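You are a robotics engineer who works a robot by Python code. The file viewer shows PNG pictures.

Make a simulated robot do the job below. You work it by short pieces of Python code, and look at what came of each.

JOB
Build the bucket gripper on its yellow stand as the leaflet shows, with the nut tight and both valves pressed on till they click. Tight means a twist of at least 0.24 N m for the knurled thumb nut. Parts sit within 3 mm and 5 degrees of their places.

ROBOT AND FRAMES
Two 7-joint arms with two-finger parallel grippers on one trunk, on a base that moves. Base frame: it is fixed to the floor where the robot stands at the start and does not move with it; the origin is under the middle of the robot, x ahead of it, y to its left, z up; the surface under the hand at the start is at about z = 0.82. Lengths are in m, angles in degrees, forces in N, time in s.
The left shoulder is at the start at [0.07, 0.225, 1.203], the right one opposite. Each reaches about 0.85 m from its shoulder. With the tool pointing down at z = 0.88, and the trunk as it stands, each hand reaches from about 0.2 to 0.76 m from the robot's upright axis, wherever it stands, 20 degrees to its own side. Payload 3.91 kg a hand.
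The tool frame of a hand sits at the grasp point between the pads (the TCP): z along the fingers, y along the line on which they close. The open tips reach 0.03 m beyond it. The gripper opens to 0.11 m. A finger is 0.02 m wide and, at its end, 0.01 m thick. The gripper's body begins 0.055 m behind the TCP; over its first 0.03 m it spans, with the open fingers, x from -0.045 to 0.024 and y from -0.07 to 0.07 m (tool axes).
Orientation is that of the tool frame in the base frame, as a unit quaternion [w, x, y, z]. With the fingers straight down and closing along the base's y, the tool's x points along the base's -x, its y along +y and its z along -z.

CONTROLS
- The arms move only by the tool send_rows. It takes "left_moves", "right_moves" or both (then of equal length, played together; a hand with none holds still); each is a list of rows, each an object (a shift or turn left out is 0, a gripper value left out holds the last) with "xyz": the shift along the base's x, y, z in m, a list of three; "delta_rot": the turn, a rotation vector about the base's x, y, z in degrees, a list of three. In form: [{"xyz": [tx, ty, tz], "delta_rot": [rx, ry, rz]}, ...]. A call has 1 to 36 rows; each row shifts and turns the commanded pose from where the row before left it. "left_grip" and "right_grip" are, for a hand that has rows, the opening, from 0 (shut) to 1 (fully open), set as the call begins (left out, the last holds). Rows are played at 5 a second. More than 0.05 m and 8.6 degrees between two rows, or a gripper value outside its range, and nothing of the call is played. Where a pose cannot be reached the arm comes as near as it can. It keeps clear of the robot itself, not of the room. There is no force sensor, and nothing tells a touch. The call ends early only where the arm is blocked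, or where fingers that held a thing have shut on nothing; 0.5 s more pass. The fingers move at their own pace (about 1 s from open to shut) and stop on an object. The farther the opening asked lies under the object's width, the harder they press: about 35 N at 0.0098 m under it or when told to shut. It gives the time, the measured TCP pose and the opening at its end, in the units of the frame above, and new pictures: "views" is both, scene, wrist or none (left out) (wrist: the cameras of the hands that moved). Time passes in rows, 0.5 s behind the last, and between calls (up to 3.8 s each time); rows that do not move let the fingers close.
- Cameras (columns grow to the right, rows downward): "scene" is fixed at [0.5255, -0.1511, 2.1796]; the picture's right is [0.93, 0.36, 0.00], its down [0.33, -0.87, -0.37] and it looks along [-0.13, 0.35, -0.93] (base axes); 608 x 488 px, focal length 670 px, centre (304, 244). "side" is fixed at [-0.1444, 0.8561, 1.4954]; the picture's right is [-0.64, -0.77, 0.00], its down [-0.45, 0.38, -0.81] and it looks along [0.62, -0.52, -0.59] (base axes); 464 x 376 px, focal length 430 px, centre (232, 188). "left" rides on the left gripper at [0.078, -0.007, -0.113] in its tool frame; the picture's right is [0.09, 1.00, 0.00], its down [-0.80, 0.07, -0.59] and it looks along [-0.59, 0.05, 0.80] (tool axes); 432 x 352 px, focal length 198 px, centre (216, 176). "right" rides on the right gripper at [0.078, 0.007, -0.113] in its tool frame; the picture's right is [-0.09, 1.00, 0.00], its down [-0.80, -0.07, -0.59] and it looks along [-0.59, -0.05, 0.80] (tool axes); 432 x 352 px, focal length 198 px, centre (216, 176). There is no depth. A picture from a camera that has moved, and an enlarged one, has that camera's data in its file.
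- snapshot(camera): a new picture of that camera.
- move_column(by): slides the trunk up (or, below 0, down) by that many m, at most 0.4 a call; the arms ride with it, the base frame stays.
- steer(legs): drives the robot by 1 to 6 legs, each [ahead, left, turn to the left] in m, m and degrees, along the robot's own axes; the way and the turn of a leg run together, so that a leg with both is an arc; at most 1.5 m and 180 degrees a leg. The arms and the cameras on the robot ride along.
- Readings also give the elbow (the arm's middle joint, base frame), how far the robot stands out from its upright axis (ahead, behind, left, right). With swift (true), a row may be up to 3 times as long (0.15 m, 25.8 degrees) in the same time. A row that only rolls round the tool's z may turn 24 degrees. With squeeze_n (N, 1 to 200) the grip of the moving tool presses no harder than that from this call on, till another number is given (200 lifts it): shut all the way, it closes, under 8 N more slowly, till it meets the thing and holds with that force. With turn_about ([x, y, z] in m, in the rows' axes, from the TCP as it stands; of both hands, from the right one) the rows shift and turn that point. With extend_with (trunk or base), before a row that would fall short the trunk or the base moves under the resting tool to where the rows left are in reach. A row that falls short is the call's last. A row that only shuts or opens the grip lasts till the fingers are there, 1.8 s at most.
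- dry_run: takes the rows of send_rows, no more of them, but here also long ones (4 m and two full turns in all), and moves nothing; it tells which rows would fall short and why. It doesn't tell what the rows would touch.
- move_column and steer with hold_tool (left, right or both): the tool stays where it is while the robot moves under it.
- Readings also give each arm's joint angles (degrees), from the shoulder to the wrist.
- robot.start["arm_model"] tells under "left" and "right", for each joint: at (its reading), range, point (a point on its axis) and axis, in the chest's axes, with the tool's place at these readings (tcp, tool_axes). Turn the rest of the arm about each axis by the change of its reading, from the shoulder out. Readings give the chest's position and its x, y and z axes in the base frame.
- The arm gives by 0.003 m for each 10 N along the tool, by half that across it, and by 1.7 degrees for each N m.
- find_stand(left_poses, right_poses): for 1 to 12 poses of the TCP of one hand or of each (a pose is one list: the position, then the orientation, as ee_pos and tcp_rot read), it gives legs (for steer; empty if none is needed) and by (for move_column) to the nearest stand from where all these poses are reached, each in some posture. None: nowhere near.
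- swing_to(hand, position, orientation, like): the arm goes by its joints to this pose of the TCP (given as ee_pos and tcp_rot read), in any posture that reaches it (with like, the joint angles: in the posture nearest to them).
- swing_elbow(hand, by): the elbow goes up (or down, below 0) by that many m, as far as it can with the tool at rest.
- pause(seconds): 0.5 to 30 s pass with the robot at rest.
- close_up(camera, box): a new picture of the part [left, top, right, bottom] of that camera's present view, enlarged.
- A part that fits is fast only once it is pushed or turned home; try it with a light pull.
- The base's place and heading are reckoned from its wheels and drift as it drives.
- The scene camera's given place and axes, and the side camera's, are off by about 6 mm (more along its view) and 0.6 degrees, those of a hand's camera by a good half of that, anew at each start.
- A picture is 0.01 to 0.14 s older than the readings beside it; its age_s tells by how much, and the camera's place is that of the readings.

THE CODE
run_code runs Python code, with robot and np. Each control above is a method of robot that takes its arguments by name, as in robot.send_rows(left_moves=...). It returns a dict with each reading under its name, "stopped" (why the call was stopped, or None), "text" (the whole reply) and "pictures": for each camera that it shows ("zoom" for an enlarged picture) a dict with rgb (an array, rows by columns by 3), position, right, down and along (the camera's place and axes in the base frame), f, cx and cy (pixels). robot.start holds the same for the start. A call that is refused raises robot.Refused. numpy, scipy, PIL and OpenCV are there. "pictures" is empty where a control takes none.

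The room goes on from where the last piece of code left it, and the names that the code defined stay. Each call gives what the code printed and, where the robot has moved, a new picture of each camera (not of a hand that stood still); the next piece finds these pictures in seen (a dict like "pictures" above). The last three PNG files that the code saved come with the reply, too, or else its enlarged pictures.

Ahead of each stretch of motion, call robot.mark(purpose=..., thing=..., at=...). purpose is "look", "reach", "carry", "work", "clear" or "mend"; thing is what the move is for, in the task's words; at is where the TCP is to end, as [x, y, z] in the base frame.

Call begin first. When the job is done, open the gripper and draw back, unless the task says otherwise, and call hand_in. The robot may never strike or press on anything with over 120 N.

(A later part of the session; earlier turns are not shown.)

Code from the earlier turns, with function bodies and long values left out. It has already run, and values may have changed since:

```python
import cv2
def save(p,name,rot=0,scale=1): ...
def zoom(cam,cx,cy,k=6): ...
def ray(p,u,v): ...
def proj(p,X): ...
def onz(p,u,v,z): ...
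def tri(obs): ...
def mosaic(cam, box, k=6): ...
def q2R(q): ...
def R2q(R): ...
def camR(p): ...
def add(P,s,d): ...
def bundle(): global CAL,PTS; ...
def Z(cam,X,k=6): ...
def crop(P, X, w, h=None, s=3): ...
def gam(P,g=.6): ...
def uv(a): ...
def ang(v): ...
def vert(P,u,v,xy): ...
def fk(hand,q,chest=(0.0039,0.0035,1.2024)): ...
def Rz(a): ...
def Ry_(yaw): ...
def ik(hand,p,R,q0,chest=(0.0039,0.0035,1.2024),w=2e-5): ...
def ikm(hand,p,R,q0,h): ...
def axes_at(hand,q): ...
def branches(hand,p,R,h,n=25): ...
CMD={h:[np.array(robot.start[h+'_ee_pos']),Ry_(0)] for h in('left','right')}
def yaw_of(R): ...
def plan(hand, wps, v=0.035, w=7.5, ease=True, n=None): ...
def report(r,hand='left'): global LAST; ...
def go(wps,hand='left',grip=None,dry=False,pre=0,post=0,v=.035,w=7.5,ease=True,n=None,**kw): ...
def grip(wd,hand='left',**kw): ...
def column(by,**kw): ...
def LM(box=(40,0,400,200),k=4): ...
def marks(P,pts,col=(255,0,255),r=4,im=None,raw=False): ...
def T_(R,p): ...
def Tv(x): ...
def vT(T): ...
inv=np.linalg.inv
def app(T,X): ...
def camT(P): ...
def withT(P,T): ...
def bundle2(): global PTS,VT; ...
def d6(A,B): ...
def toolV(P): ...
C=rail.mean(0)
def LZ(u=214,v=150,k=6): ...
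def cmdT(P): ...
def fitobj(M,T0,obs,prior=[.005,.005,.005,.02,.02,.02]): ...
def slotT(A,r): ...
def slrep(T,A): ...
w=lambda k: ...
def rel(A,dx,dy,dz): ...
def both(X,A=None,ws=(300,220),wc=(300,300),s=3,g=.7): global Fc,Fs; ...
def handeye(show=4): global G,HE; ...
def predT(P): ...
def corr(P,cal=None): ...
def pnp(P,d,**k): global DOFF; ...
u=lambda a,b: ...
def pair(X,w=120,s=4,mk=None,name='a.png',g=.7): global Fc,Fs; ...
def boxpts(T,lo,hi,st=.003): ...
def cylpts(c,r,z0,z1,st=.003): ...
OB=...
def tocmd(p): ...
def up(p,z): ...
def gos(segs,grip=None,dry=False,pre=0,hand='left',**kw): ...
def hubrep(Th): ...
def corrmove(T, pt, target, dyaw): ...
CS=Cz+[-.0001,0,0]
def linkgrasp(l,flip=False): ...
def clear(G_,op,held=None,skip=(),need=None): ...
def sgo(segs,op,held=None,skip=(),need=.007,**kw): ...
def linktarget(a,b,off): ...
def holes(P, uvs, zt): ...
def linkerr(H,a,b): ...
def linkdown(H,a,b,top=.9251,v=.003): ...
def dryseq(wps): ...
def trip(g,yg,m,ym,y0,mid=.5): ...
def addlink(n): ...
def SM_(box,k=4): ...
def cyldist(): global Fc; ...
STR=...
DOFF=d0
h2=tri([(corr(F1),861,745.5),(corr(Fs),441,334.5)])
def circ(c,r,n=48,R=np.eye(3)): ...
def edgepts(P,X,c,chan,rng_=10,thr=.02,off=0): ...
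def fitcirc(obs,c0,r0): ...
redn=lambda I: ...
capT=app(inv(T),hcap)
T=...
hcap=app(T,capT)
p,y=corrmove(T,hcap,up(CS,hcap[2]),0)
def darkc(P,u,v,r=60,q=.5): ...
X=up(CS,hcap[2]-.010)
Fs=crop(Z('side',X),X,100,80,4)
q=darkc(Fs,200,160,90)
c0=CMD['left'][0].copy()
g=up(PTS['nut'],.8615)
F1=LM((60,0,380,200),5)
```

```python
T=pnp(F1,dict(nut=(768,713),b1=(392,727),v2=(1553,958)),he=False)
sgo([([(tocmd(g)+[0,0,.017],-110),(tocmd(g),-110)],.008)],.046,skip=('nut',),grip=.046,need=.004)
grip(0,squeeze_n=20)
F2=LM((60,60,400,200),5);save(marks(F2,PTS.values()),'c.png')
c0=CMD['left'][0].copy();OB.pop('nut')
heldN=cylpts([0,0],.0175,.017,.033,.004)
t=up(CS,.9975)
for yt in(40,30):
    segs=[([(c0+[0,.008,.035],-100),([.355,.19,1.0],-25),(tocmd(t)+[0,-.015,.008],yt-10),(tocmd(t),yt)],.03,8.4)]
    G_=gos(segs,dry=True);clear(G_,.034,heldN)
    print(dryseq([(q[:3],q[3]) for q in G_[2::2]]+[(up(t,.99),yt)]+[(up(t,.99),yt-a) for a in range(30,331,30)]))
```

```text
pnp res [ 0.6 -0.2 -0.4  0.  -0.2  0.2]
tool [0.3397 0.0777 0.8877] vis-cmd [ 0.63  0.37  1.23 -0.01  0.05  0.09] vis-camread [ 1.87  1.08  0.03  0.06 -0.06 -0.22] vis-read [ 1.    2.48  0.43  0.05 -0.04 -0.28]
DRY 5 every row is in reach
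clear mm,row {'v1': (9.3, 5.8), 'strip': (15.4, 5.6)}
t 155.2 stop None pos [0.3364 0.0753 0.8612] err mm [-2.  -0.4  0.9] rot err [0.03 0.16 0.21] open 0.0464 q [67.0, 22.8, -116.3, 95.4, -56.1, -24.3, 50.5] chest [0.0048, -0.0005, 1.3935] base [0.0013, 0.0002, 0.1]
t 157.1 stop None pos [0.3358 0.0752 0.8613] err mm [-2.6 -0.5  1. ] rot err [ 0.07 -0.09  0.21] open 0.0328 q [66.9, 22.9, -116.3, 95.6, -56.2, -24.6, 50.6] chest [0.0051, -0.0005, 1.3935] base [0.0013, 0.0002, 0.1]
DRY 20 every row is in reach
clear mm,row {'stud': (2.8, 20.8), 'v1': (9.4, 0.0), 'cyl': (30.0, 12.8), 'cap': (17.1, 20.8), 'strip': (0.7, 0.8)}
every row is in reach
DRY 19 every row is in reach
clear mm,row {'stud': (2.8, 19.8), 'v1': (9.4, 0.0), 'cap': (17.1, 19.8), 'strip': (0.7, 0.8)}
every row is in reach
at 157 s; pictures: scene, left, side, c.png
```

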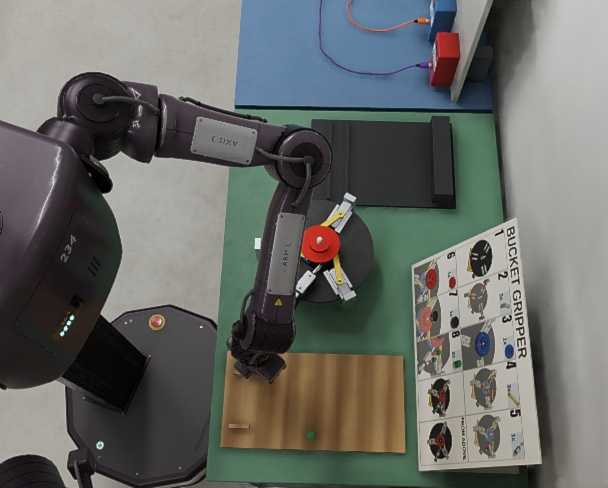

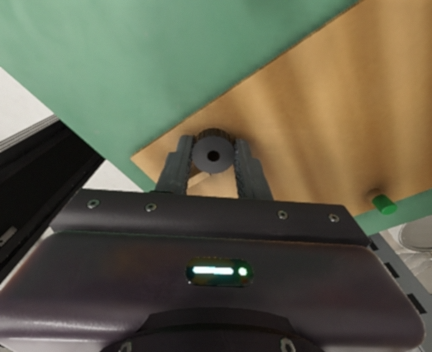

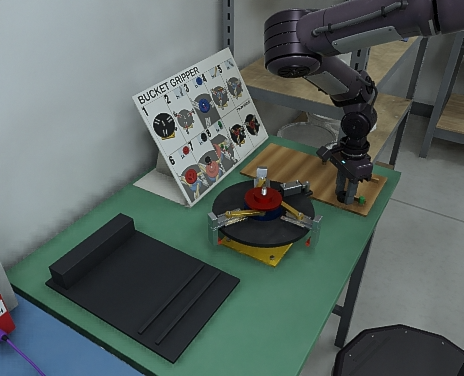

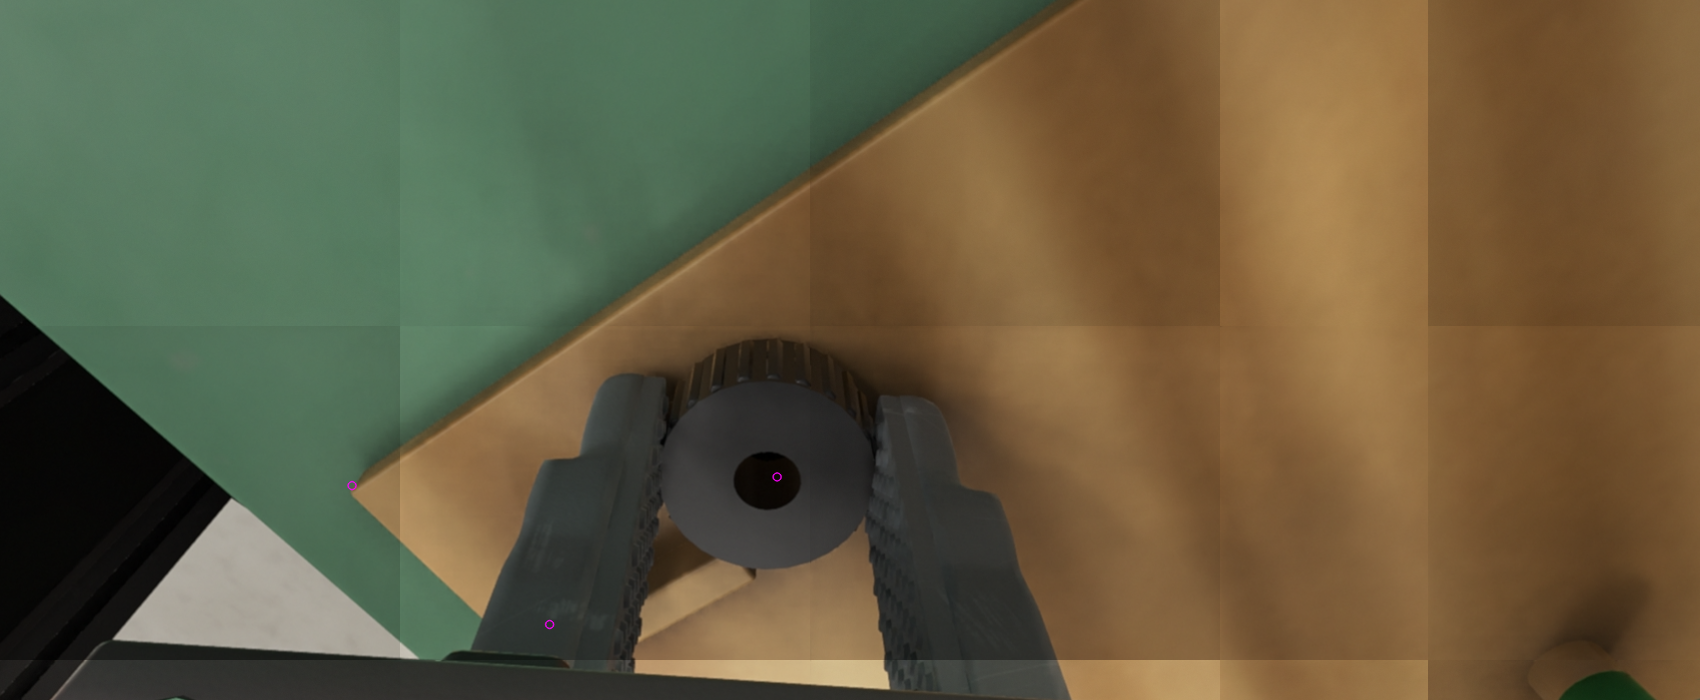

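```python
yt=40
segs=[([(c0+[0,.008,.035],-100),([.355,.19,1.0],-25),(tocmd(t)+[0,-.015,.008],yt-10),(tocmd(t),yt)],.03,8.4)]
robot.mark(purpose='carry',thing='knurled thumb nut',at=[float(x) for x in up(CS,.985)])
r=sgo(segs,.034,heldN,skip=('strip',),need=.005)
P=LM((40,0,400,260),3);save(gam(P,.75),'b.png')
pair(up(CS,.965),70,10)
```

```text
DRY 20 every row is in reach
clear mm,row {'stud': (2.8, 20.8), 'v1': (9.4, 0.0), 'cyl': (30.0, 12.8), 'cap': (17.1, 20.8)}
t 162.0 stop None pos [0.3724 0.328  0.9969] err mm [-0.6 -0.4  0.6] rot err [ 0.11  0.04 -0.23] open 0.0328 q [75.3, 73.4, -99.9, 113.3, -69.4, -13.2, 167.7] chest [0.004, 0.0006, 1.393] base [0.0013, 0.0002, 0.1]
at 162 s; pictures: scene, left, side, b.png, a.png
```

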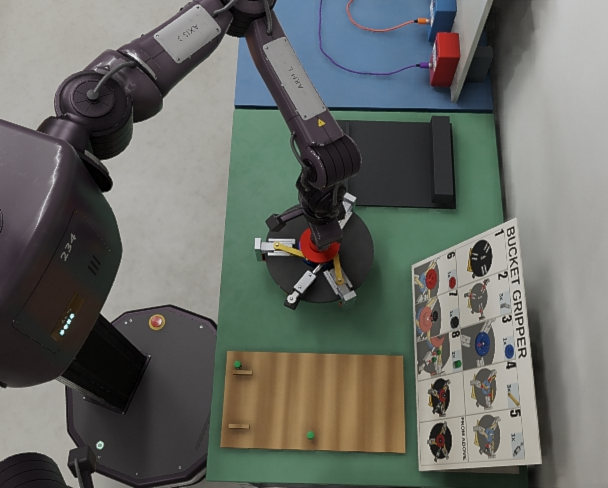

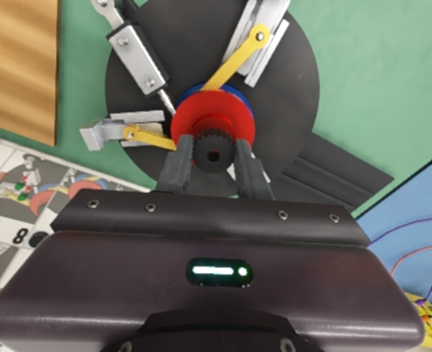

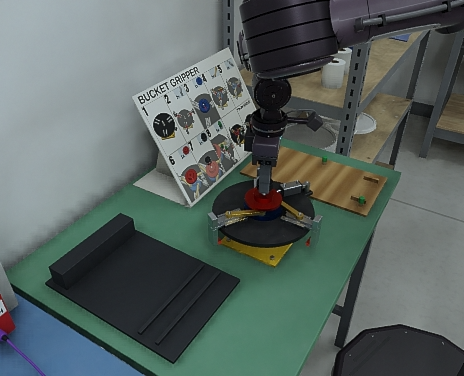

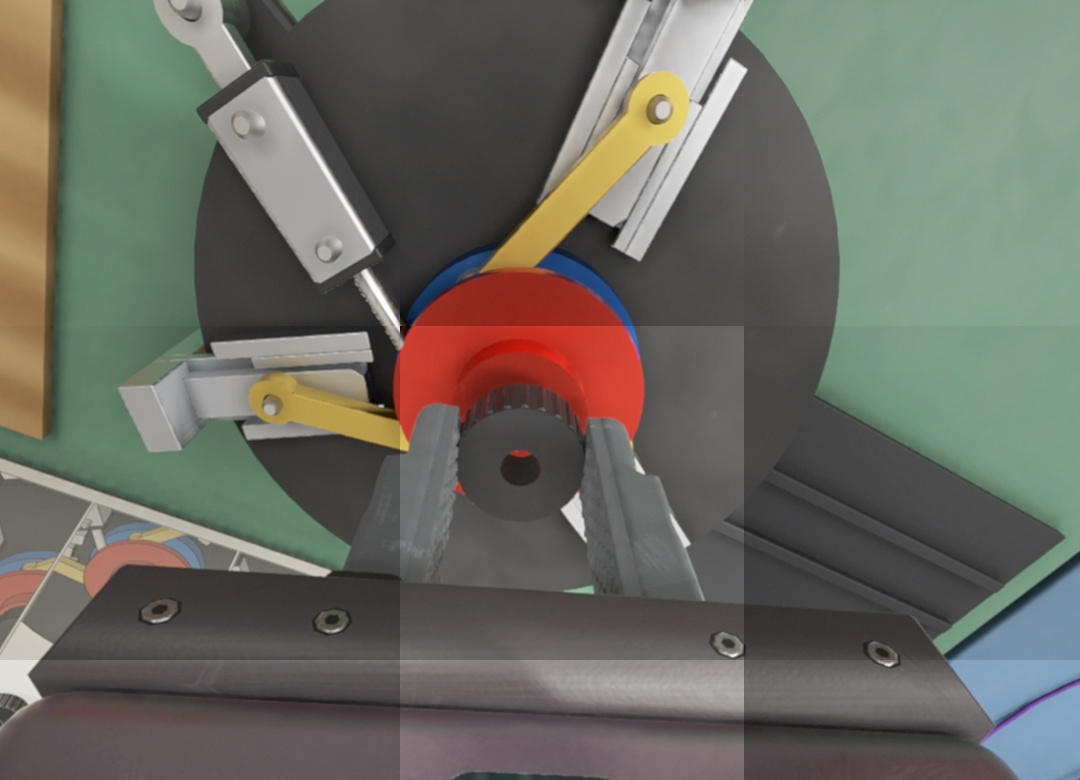

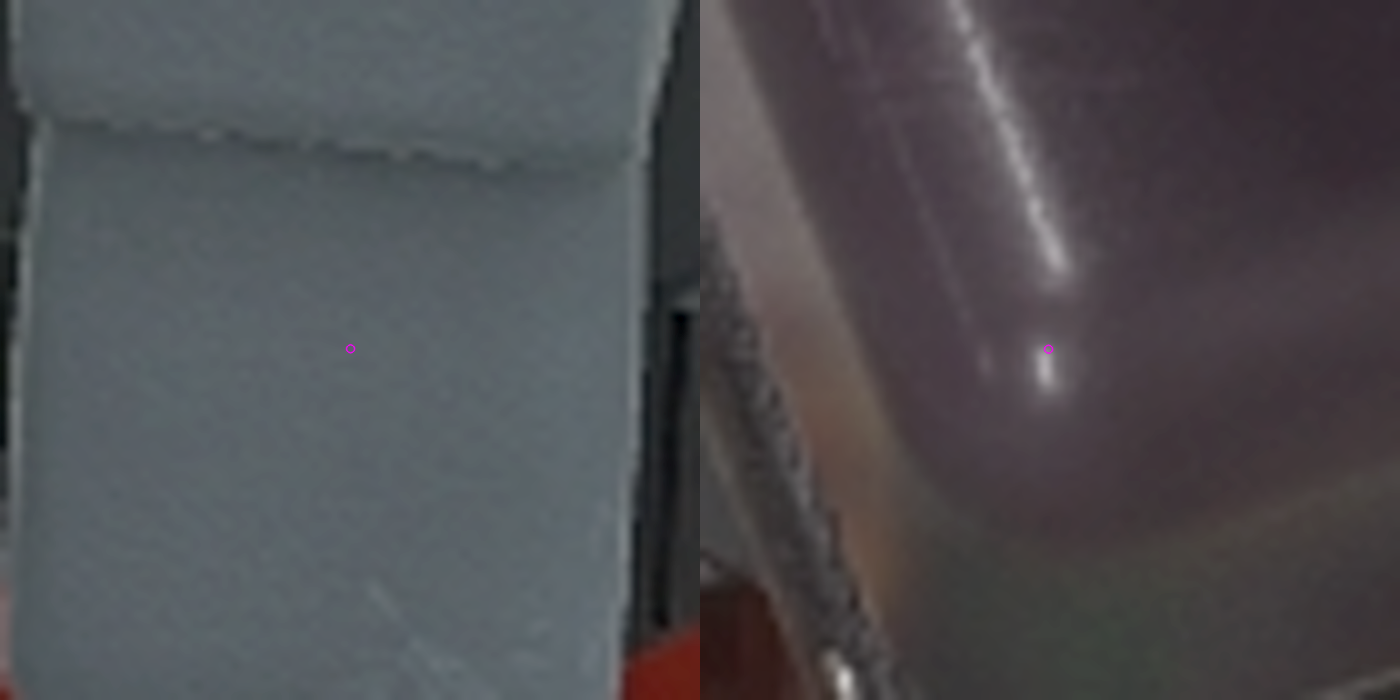

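```python
P=LM((60,0,340,190),5)
Pc=corr(P)
print({k:np.round(v,4) for k,v in PTS.items()})
for k,v in PTS.items():
    q=proj(Pc,v)
    if 0<q[0]<1400 and 0<q[1]<950: print(k,np.round(q,1))
save(marks(gam(Pc,.75),list(PTS.values())),'b.png')
```

```text
{'Na_io': array([0.3658, 0.3812, 0.9128]), 'Na_li': array([0.3751, 0.3793, 0.9128]), 'Na_lo': array([0.3833, 0.4203, 0.9128]), 'Na_oi': array([0.3816, 0.4328, 0.9128]), 'Na_oo': array([0.3761, 0.4339, 0.9128]), 'Nb_io': array([0.4012, 0.3741, 0.9128]), 'Nb_li': array([0.3918, 0.3761, 0.9128]), 'Nb_lo': array([0.4   , 0.4167, 0.9128]), 'Nb_oi': array([0.4063, 0.4279, 0.9128]), 'Nb_oo': array([0.4118, 0.4267, 0.9128]), 'Sa_io': array([0.3993, 0.2823, 0.9128]), 'Sa_li': array([0.4057, 0.2896, 0.9128]), 'Sa_lo': array([0.437 , 0.2623, 0.9128]), 'Sa_oi': array([0.4433, 0.2511, 0.9128]), 'Sa_oo': array([0.4394, 0.247 , 0.9128]), 'Sb_io': array([0.4231, 0.3095, 0.9128]), 'Sb_li': array([0.4167, 0.3024, 0.9128]), 'Sb_lo': array([0.4479, 0.2749, 0.9128]), 'Sb_oi': array([0.4597, 0.2699, 0.9128]), 'Sb_oo': array([0.4635, 0.274 , 0.9128]), 'Wm_io': array([0.3322, 0.2955, 0.9128]), 'Wm_li': array([0.3292, 0.3048, 0.9128]), 'Wm_lo': array([0.2901, 0.2916, 0.9128]), 'Wm_oi': array([0.28  , 0.284 , 0.9128]), 'Wm_oo': array([0.2819, 0.2783, 0.9128]), 'Wp_io': array([0.3208, 0.3298, 0.9128]), 'Wp_li': array([0.3238, 0.3206, 0.9128]), 'Wp_lo': array([0.2845, 0.3075, 0.9128]), 'Wp_oi': array([0.2719, 0.3074, 0.9128]), 'Wp_oo': array([0.2701, 0.3129, 0.9128]), 'anchor': array([0.3601, 0.2052, 0.9294]), 'b1': array([0.2638, 0.084 , 0.8269]), 'b2': array([0.6029, 0.1976, 0.8272]), 'b3': array([0.6629, 0.0189, 0.8282]), 'b4': array([ 0.3237, -0.0946,  0.8277]), 'nut': array([0.3391, 0.0761, 0.8438]), 'stud': array([0.3735, 0.3288, 0.961 ]), 'v1':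 array([0.2969, 0.0628, 0.851 ]), 'v2': array([ 0.4805, -0.015 ,  0.851 ]), 'pN': array([0.3904, 0.4111, 0.9299]), 'pS': array([0.4361, 0.274 , 0.9294]), 'pW': array([0.2941, 0.3018, 0.9294]), 'hS': array([0.4042, 0.3345, 0.9292]), 'hN': array([0.3535, 0.3527, 0.9292]), 'hW': array([0.3626, 0.3006, 0.9294]), 'hC': array([0.3929, 0.3052, 0.9294])}
Na_io [955.1 750.2]
Na_li [918.8 770.1]
Na_lo [998.6 888.9]
Na_oi [1033.1  912.6]
Na_oo [1053.3  902.9]
Nb_io [822.3 823.7]
Nb_li [856.7 805.3]
Nb_lo [938.6 917.8]
Sa_io [516.1 549.4]
Sa_li [526.5 595.9]
Sa_lo [329.8 609.5]
Sa_oi [265.4 593.7]
Sa_oo [256.  566.2]
Sb_io [552.2 711.2]
Sb_li [543.9 671.2]
Sb_lo [355.9 683.1]
Sb_oi [307.6 703.1]
Sb_oo [315.4 725.9]
Wm_io [800.  335.1]
Wm_li [847.4 362.7]
Wm_lo [971.3 104.7]
Wm_oi [992.    0.4]
Wp_io [969.6 431.9]
Wp_li [926.  406.8]
Wp_lo [1058.2  161.1]
Wp_oi [1123.5   91.2]
Wp_oo [1152.3  112.2]
stud [769.7 724.6]
pN [964.6 927.3]
pS [354.6 677.3]
pW [1010.1  184.4]
hS [687.4 764.5]
hN [925.7 662.6]
hW [701.3 506.1]
hC [614.2 636.4]
at 162 s; pictures: b.png
```

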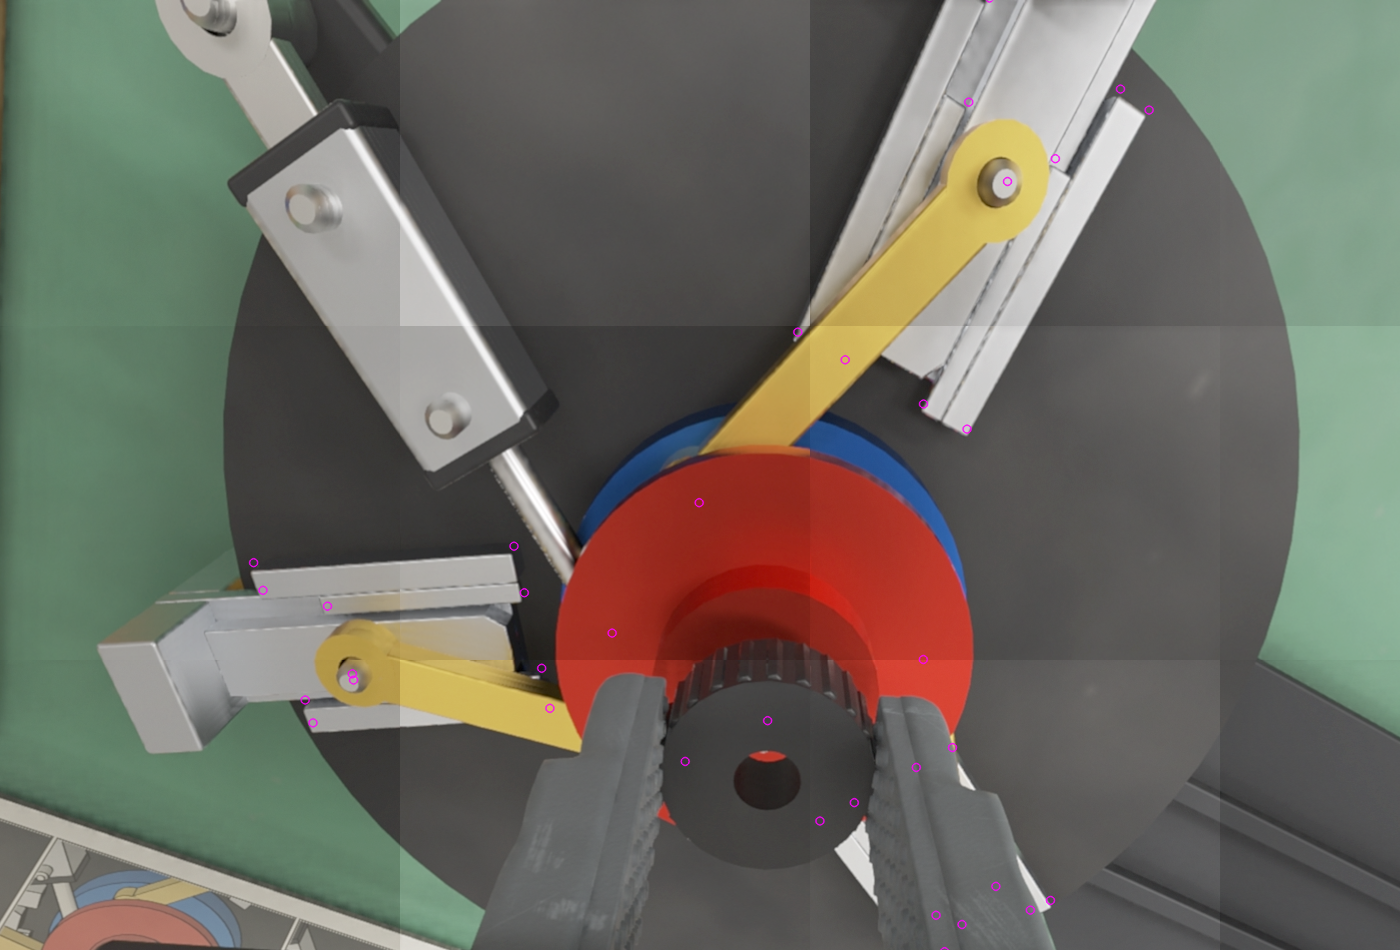

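```python
T=pnp(P,{'Wp_oi':(1118,96),'Wp_oo':(1146.5,116.5),'Wp_io':(967,436.5),'Wp_li':(922.5,410),'Wm_io':(796,340),'Sa_io':(512.5,554.5),'Sa_li':(521,601),'Sa_oo':(251.5,572),'Sb_oo':(312.5,732),'Sb_oi':(304,709),'Na_oo':(1051,907)},s=1.2)
h=holes(P,[(767.3,781.3)],[.018])[0]
print('nut hole top',h,(h[:2]-CS[:2])*1000, 'in tool',app(inv(T),[h])*1000)
red=lambda I:(I[...,0]-I[...,1])/(I.sum(-1)+30)
X=circ(up(CS,.935),.04,96);U=edgepts(P,X,up(CS,.935),red,10,.02)
U=U[(U[:,1]<720)]
x=fitcirc([(P,U)],up(CS,.935),.04);print(x)
im=marks(gam(P,.75),list(circ(up(CS,.935),.04))+list(circ(up(CS,.9474),.021))+list(circ(h,.017))+list(circ(up(CS,.9613),.004,12))+list(circ(h,.00525,12)),r=2)
save(im[400:900,500:1050].repeat(2,0).repeat(2,1),'b.png')
Pnut0=P
for uv_ in [(303,208.5),(441,419)]: print(onz(corr(P),*uv_,.938))
```

```text
pnp res [-16.9  -0.  -15.9   0.8   2.8   0.8   1.8   0.2  -1.6  -6.    2.7  -3.6   5.8  -0.6  -2.3  -8.6  -0.1   4.1  -0.1   2.2  34.   36.5]
tool [0.3539 0.3516 1.0465] vis-cmd [-19.1   23.12  50.28   0.46  -0.48   1.09] vis-camread [-17.68  24.02  48.28   0.49  -0.43   1.43] vis-read [-18.47  23.55  49.65   0.35  -0.52   1.31]
nut hole top [0.3546 0.3518 1.0286] [-19.0404  22.9926] in tool [[-0.4767 -0.2846 18.    ]]
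n [8] med 0.0 r 0.0 tilt [ 0. -0.]
[ 0.2985  0.2944  1.1609  0.      0.     -0.    ]
[0.3689 0.2418 0.938 ]
[0.3808 0.2807 0.938 ]
at 162 s; pictures: b.png
```

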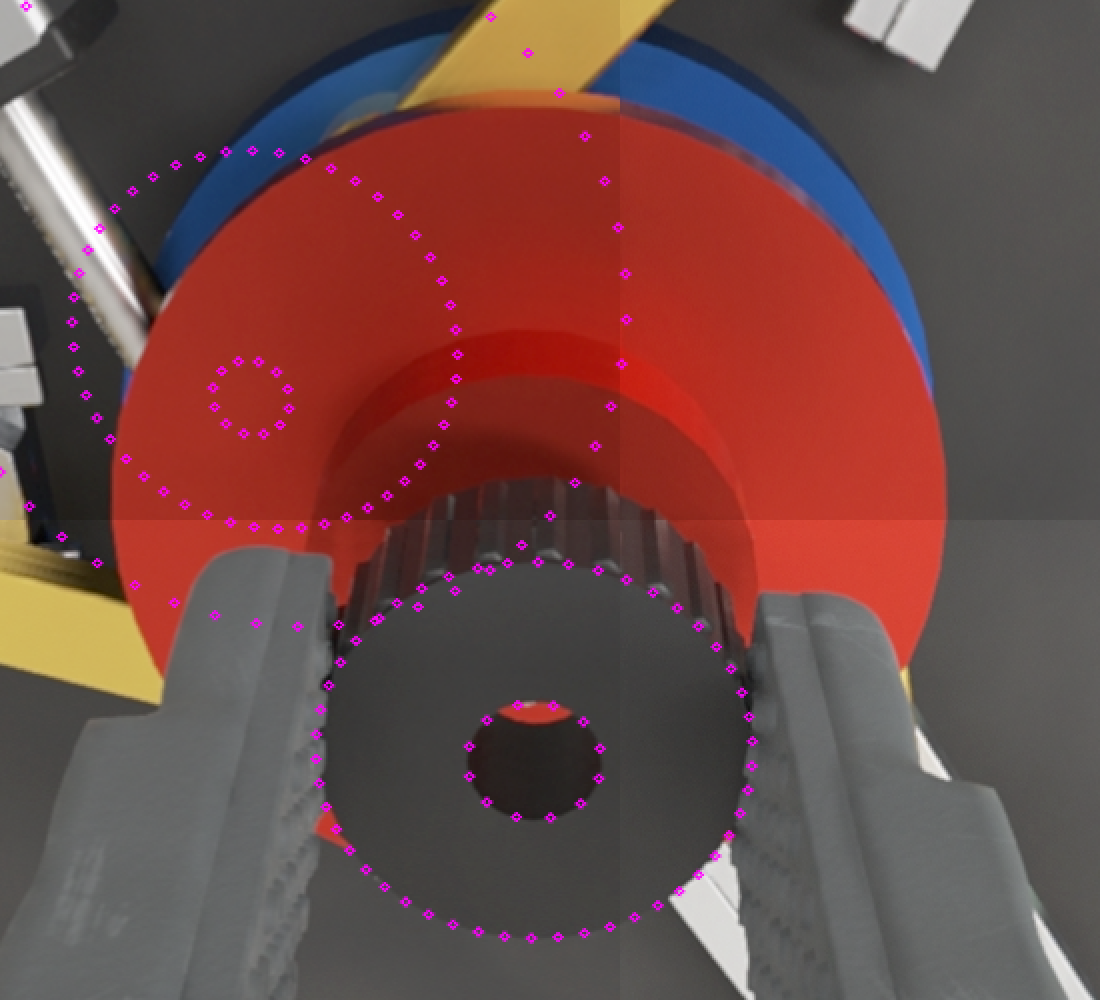

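```python
DOFF=np.array([0,-1,1.2,0,0,0.])
T=pnp(P,{'Wp_oi':(1118,96),'Wp_oo':(1146.5,116.5),'Wp_io':(967,436.5),'Wp_li':(922.5,410),'Wm_io':(796,340),'Sa_io':(512.5,554.5),'Sa_li':(521,601),'Sa_oo':(251.5,572),'Sb_oo':(312.5,732),'Sb_oi':(304,709),'Na_oo':(1051,907)})
h=holes(P,[(767.3,781.3)],[.018])[0]
print('nut hole top',h,(h[:2]-CS[:2])*1000, 'in tool',app(inv(T),[h])*1000)
X=circ(up(CS,.935),.04,96);U=edgepts(P,X,up(CS,.935),red,10,.02)
U=U[(U[:,1]<720)]
x=fitcirc([(P,U)],up(CS,.935),.04);print(x)
im=marks(gam(P,.75),list(circ(up(CS,.935),.04))+list(circ(up(CS,.9474),.021))+list(circ(h,.017))+list(circ(up(CS,.9613),.004,12))+list(circ(h,.00525,12)),r=2)
save(im[400:900,500:1050].repeat(2,0).repeat(2,1),'b.png')
Pnut0=P
for uv_ in [(303,208.5),(441,419)]: print(onz(corr(P),*uv_,.938))
```

```text
pnp res [ 0.4 -0.3  0.8  0.1 -1.2 -0.2 -0.6  1.3 -0.5 -0.  -0.4  0.2  1.7  0.1  0.3  0.  -0.6 -0.5 -0.  -0.3  0.4 -0.4]
tool [0.3723 0.3284 0.9972] vis-cmd [-0.7  -0.01  0.92  0.03  0.09 -0.29] vis-camread [ 0.73  0.9  -1.08  0.06  0.14  0.05] vis-read [-0.06  0.43  0.29 -0.08  0.05 -0.06]
nut hole top [0.3729 0.3285 0.9792] [-0.8078 -0.283 ] in tool [[-0.4767 -0.2846 18.    ]]
n [56] med 0.0 r 0.0 tilt [-0.  0.]
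[ 0.3167  0.2735  1.1126  0.     -0.      0.    ]
[0.369  0.2298 0.938 ]
[0.3789 0.2599 0.938 ]
at 162 s; pictures: b.png
```

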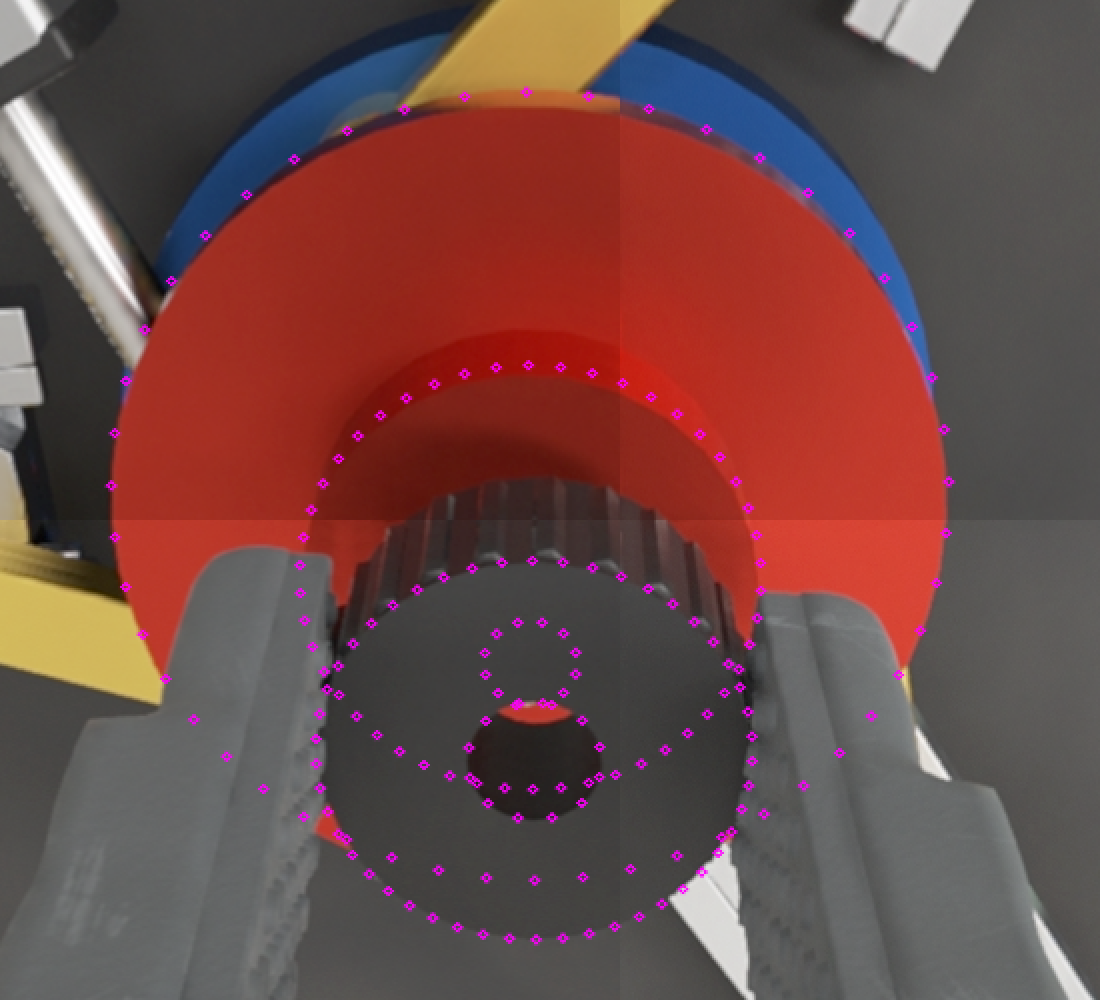

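```python
PTS['q1']=np.array([.369,.2298,.938]);PTS['q2']=np.array([.3789,.2599,.938])
c=CMD['left'][0].copy()
d=np.array([.0007,.0003,0])
robot.mark(purpose='carry',thing='knurled thumb nut',at=[float(x) for x in c+d+[0,0,-.007]])
r=go([(c+d+[0,0,-.0015],40),(c+d+[0,0,-.007],40)],n=6)
def nutlook(show=True):
    global P
    P=LM((60,0,340,190),5)
    if show: save(marks(gam(P,.75),[v for k,v in PTS.items() if k!='nut']),'b.png')
    return P
nutlook();
```

```text
t 163.5 stop None pos [0.3722 0.3288 0.9907] err mm [-1.5  0.1  1.4] rot err [ 0.18  0.19 -0.23] open 0.0328 q [74.5, 72.9, -100.2, 112.5, -68.3, -13.6, 167.2] chest [0.0041, 0.0006, 1.393] base [0.0013, 0.0002, 0.1]
at 164 s; pictures: scene, left, side, b.png
```

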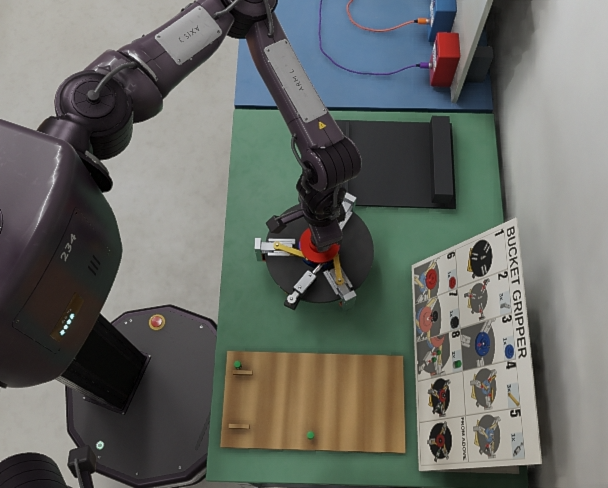

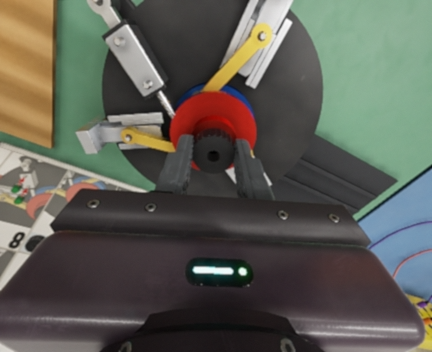

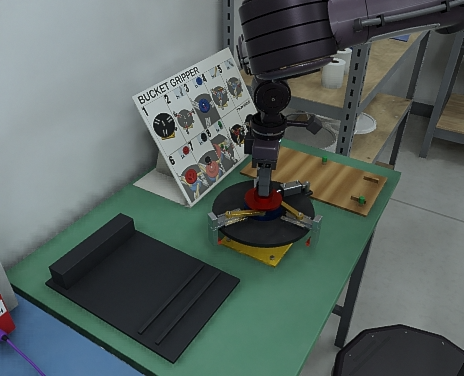

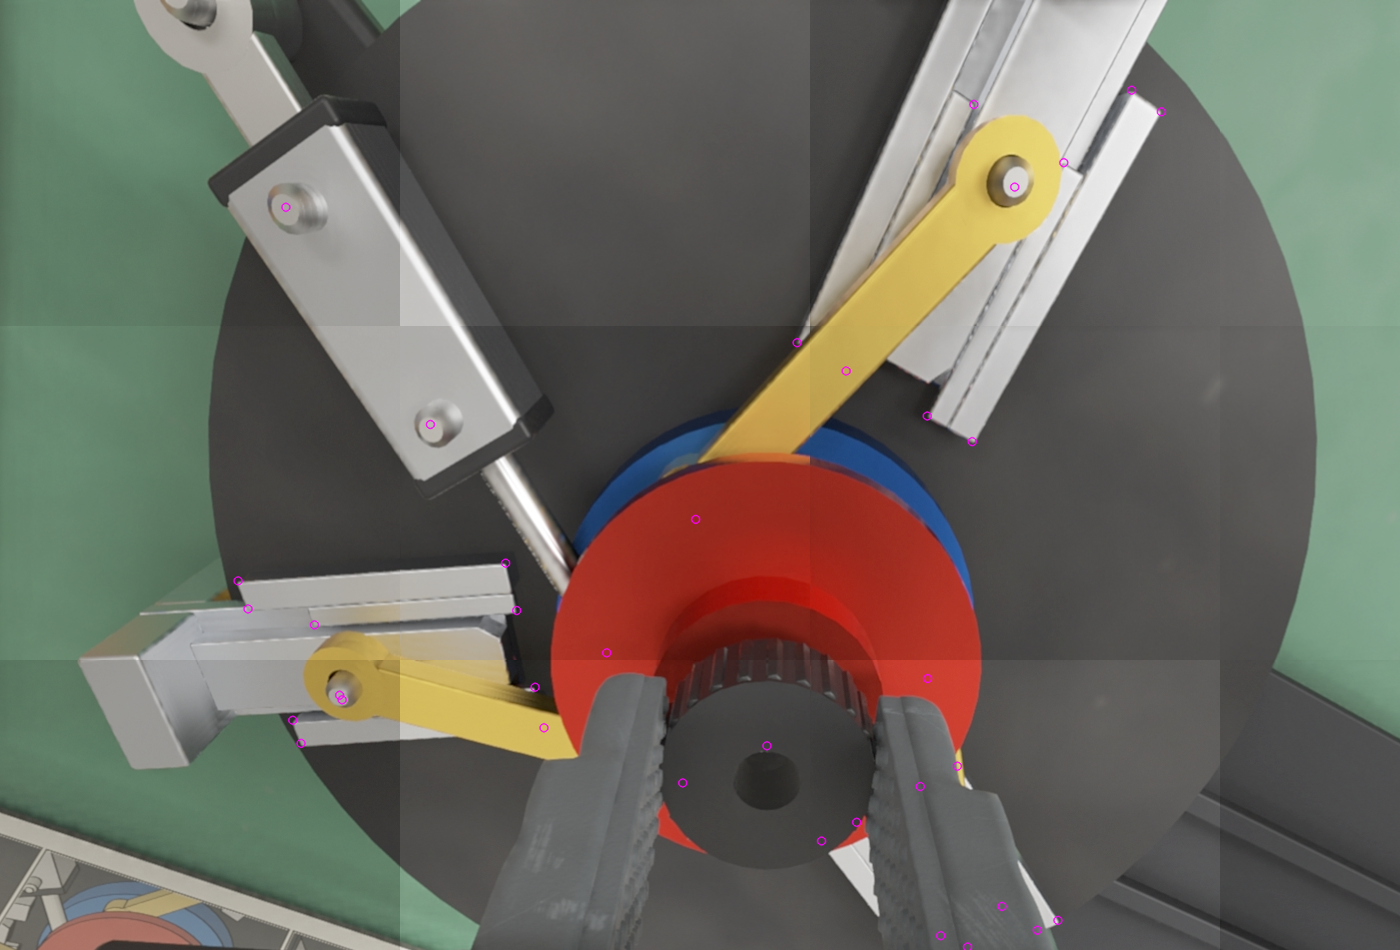

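```python
T=pnp(P,{'Wp_oi':(1132.5,92),'Wp_oo':(1162,113),'Wp_io':(976,443),'Wp_li':(930.5,416),'Wm_io':(800,344),'Sa_io':(508.5,564.5),'Sa_li':(517,612.5),'Sa_oo':(239.5,582.5),'Sb_oo':(303,746.5),'Sb_oi':(294.5,722.5),'Na_oo':(1060,924)})
h=holes(P,[(767.3,781.3)],[.018])[0]
print('nut hole top',h,(h[:2]-CS[:2])*1000)
a=Pnut0['rgb'][620:900,630:910];b=P['rgb'][620:900,630:910]
im=np.hstack([a,b]);im=(255*(im/255.)**.5).astype(np.uint8)
save(cv2.resize(im,None,fx=2.5,fy=2.5,interpolation=cv2.INTER_CUBIC),'b.png')
Pnut1=P
```

```text
pnp res [ 1.  -0.4  1.2  0.2 -1.5 -0.1 -1.1  1.3 -0.7  0.1 -0.9  0.4  1.6 -0.2  0.4  0.4 -0.4 -0.8 -0.2 -0.   0.4 -1.5]
tool [0.3732 0.3283 0.9905] vis-cmd [-0.54 -0.41  1.27 -0.08  0.32 -0.33] vis-camread [ 2.03  1.14  0.15 -0.14  0.18 -0.06] vis-read [ 1.   -0.47 -0.16 -0.26  0.14 -0.1 ]
nut hole top [0.3736 0.3284 0.9725] [-0.0221 -0.4123]
at 164 s; pictures: b.png
```

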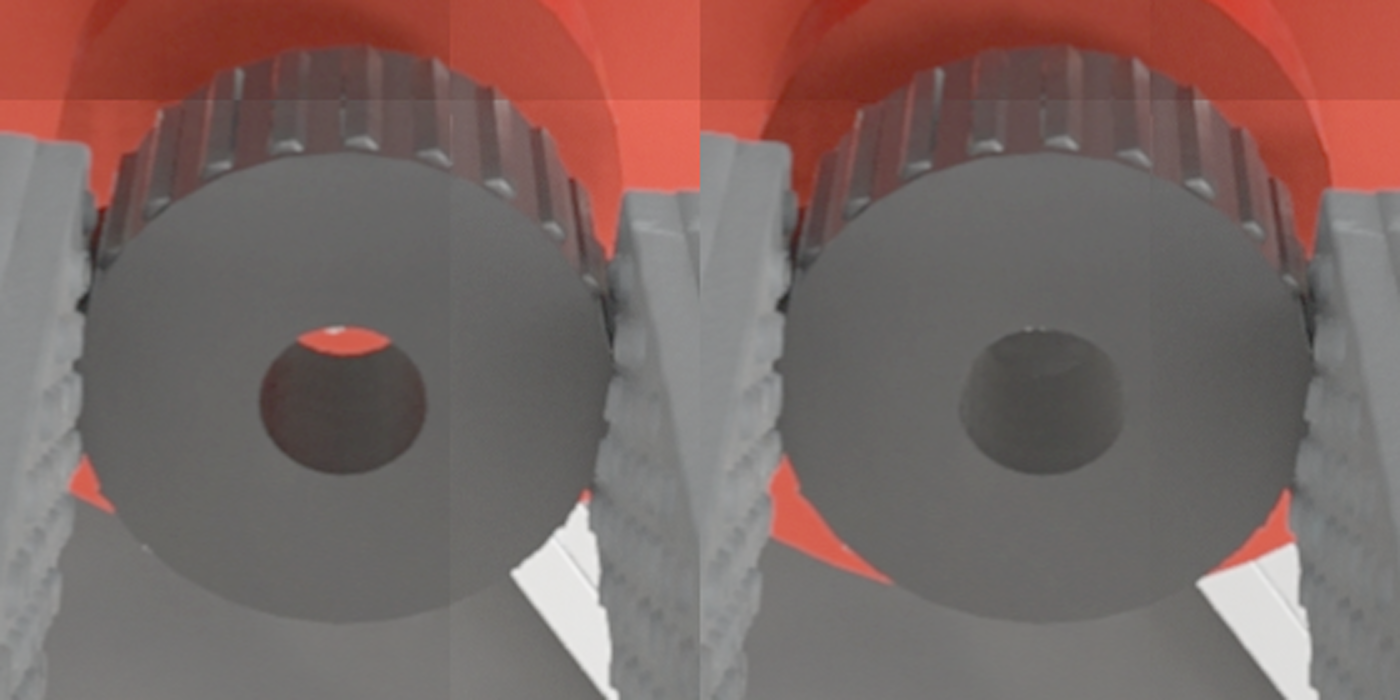

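```python
c=CMD['left'][0].copy()
r=go([(c+[0,.0002,-.003],40)],n=3)
def autopnp(P,ref,names,hw=22,sr=25):
    # track rail corners from a fitted reference picture by a plane warp
    d={};A=corr(ref);B=corr(P)
    Ir=cv2.cvtColor(ref['rgb'],cv2.COLOR_RGB2GRAY).astype(np.float32);Ip=cv2.cvtColor(P['rgb'],cv2.COLOR_RGB2GRAY).astype(np.float32)
    for k in names:
        X=PTS[k];Q=X+np.array([[1,1,0],[-1,1,0],[-1,-1,0],[1,-1,0]])*.01
        H=cv2.getPerspectiveTransform((proj(A,Q)-.5).astype(np.float32),(proj(B,Q)-.5).astype(np.float32))
        W=cv2.warpPerspective(Ir,H,(Ip.shape[1],Ip.shape[0]));u=proj(B,X);i,j=int(u[0]),int(u[1])
        if min(i,j)<hw+sr or i>=Ip.shape[1]-hw-sr or j>=Ip.shape[0]-hw-sr: continue
        R_=cv2.matchTemplate(Ip[j-hw-sr:j+hw+sr+1,i-hw-sr:i+hw+sr+1],W[j-hw:j+hw+1,i-hw:i+hw+1],cv2.TM_CCOEFF_NORMED)
        b,a=np.unravel_index(R_.argmax(),R_.shape)
        if R_.max()<.93 or min(a,b)<1 or max(a,b)>=2*sr: continue
        sp=lambda l,m,r_:.5*(l-r_)/(l-2*m+r_)
        d[k]=tuple(u+[a-sr+sp(*R_[b,a-1:a+2]),b-sr+sp(*R_[b-1:b+2,a])])
    print(list(d));return pnp(P,d)
NM0=['Wp_oi','Wp_oo','Wp_io','Wp_li','Sa_io','Sa_li','Sa_oo','Sb_oo','Sb_oi','q1','q2']
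nutlook(False);T=autopnp(P,Pnut1,NM0)
def nutcmp(*Ps):
    im=np.hstack([p['rgb'][600:900,620:920] for p in Ps]);im=(255*(im/255.)**.5).astype(np.uint8)
    k=min(2.5,1500/im.shape[1]);save(cv2.resize(im,None,fx=k,fy=k,interpolation=cv2.INTER_CUBIC),'b.png')
nutcmp(Pnut1,P);Pnut2=P
```

```text
t 164.2 stop None pos [0.3707 0.3287 0.9867] err mm [-3.  -0.2  0.4] rot err [-0.04  0.11 -0.23] open 0.0333 q [74.2, 72.8, -100.3, 112.2, -67.8, -13.8, 166.9] chest [0.0042, 0.0006, 1.393] base [0.0013, 0.0002, 0.1]
['Wp_oi', 'Wp_oo', 'Wp_io', 'Wp_li', 'Sa_io', 'Sa_li', 'Sa_oo', 'Sb_oo', 'Sb_oi', 'q1', 'q2']
pnp res [ 0.2 -0.   0.1 -0.1  0.   0.3 -0.  -0.1 -0.  -0.2  0.  -0.1 -0.  -0.1 -0.1 -0.4 -0.  -0.3 -0.1  0.5 -0.2  0.3]
tool [0.3734 0.3282 0.9881] vis-cmd [-0.36 -0.75  1.79 -0.11  0.2  -0.3 ] vis-camread [ 1.61  1.17 -0.08 -0.01  0.28 -0.09] vis-read [ 2.67 -0.51  1.36 -0.07  0.09 -0.07]
at 164 s; pictures: scene, side, b.png
```

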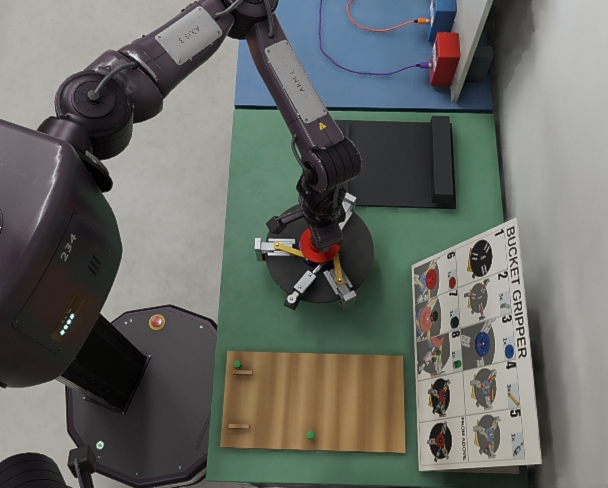

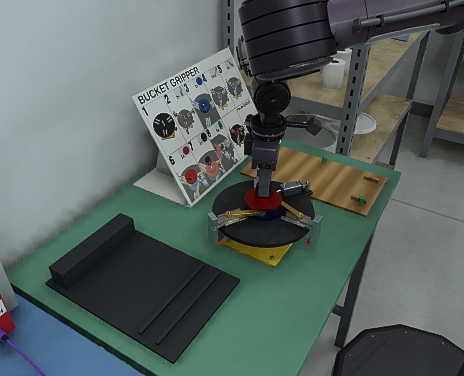

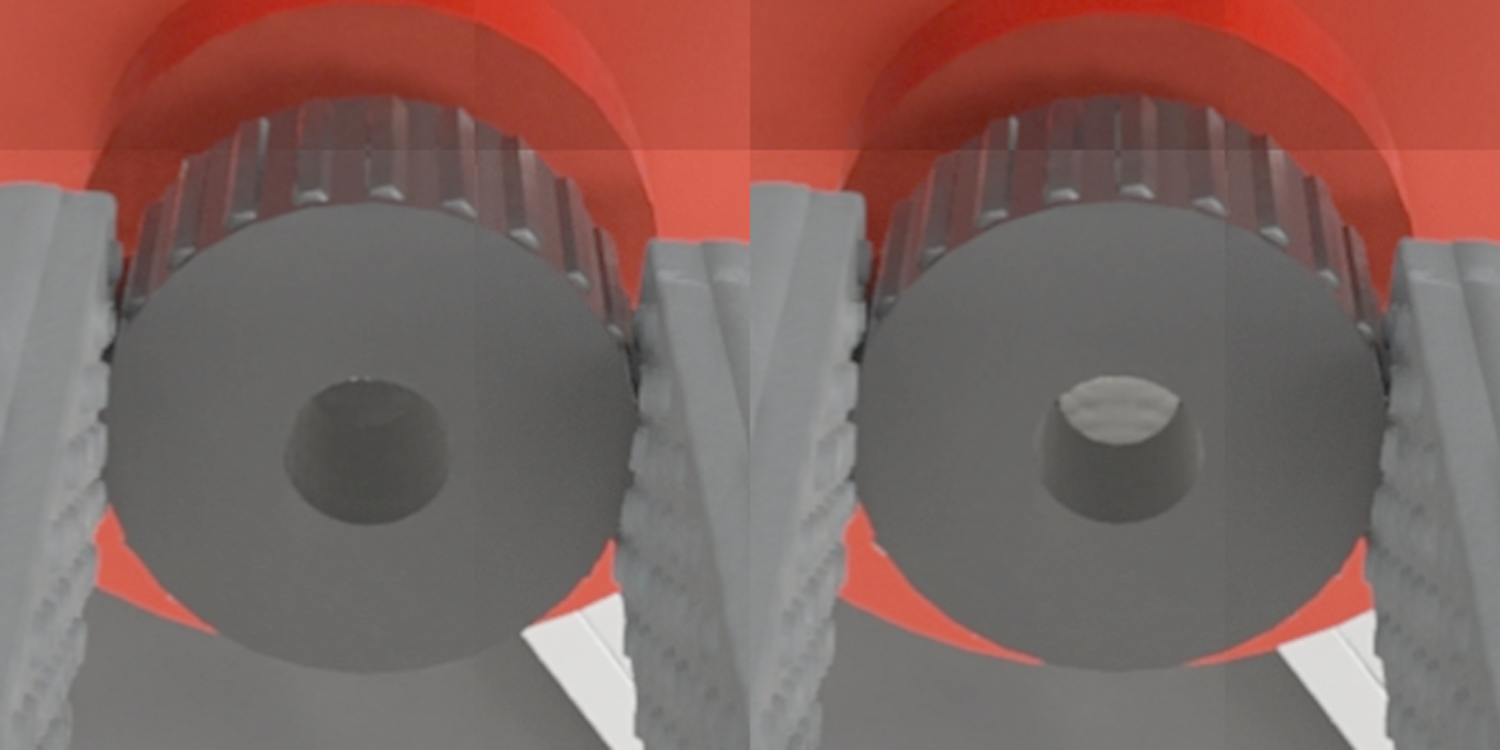

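```python
c=CMD['left'][0].copy()
r=go([(c+[0,.0002,-.0025],40)],n=2)
nutlook(False);T=autopnp(P,Pnut1,NM0)
nutcmp(Pnut2,P);Pnut3=P
```

```text
t 164.8 stop None pos [0.3707 0.3287 0.9867] err mm [-3.  -0.4  2.9] rot err [ 0.11  0.04 -0.23] open 0.0333 q [74.1, 72.8, -100.2, 112.0, -67.7, -13.7, 166.7] chest [0.0032, 0.0004, 1.3932] base [0.0013, 0.0002, 0.1]
['Wp_oi', 'Wp_oo', 'Wp_io', 'Wp_li', 'Sa_io', 'Sa_li', 'Sa_oo', 'Sb_oo', 'Sb_oi', 'q1', 'q2']
pnp res [ 0.2  0.1  0.2 -0.   0.2  0.1  0.  -0.1 -0.2 -0.3 -0.1 -0.2 -0.1  0.   0.  -0.5  0.1 -0.3 -0.3  0.4 -0.1  0.5]
tool [0.3734 0.3281 0.988 ] vis-cmd [-0.37 -1.    4.27 -0.08  0.16 -0.29] vis-camread [ 1.59  1.24 -0.04 -0.01  0.25 -0.09] vis-read [ 2.67 -0.56  1.35 -0.18  0.12 -0.06]
at 165 s; pictures: scene, side, b.png
```

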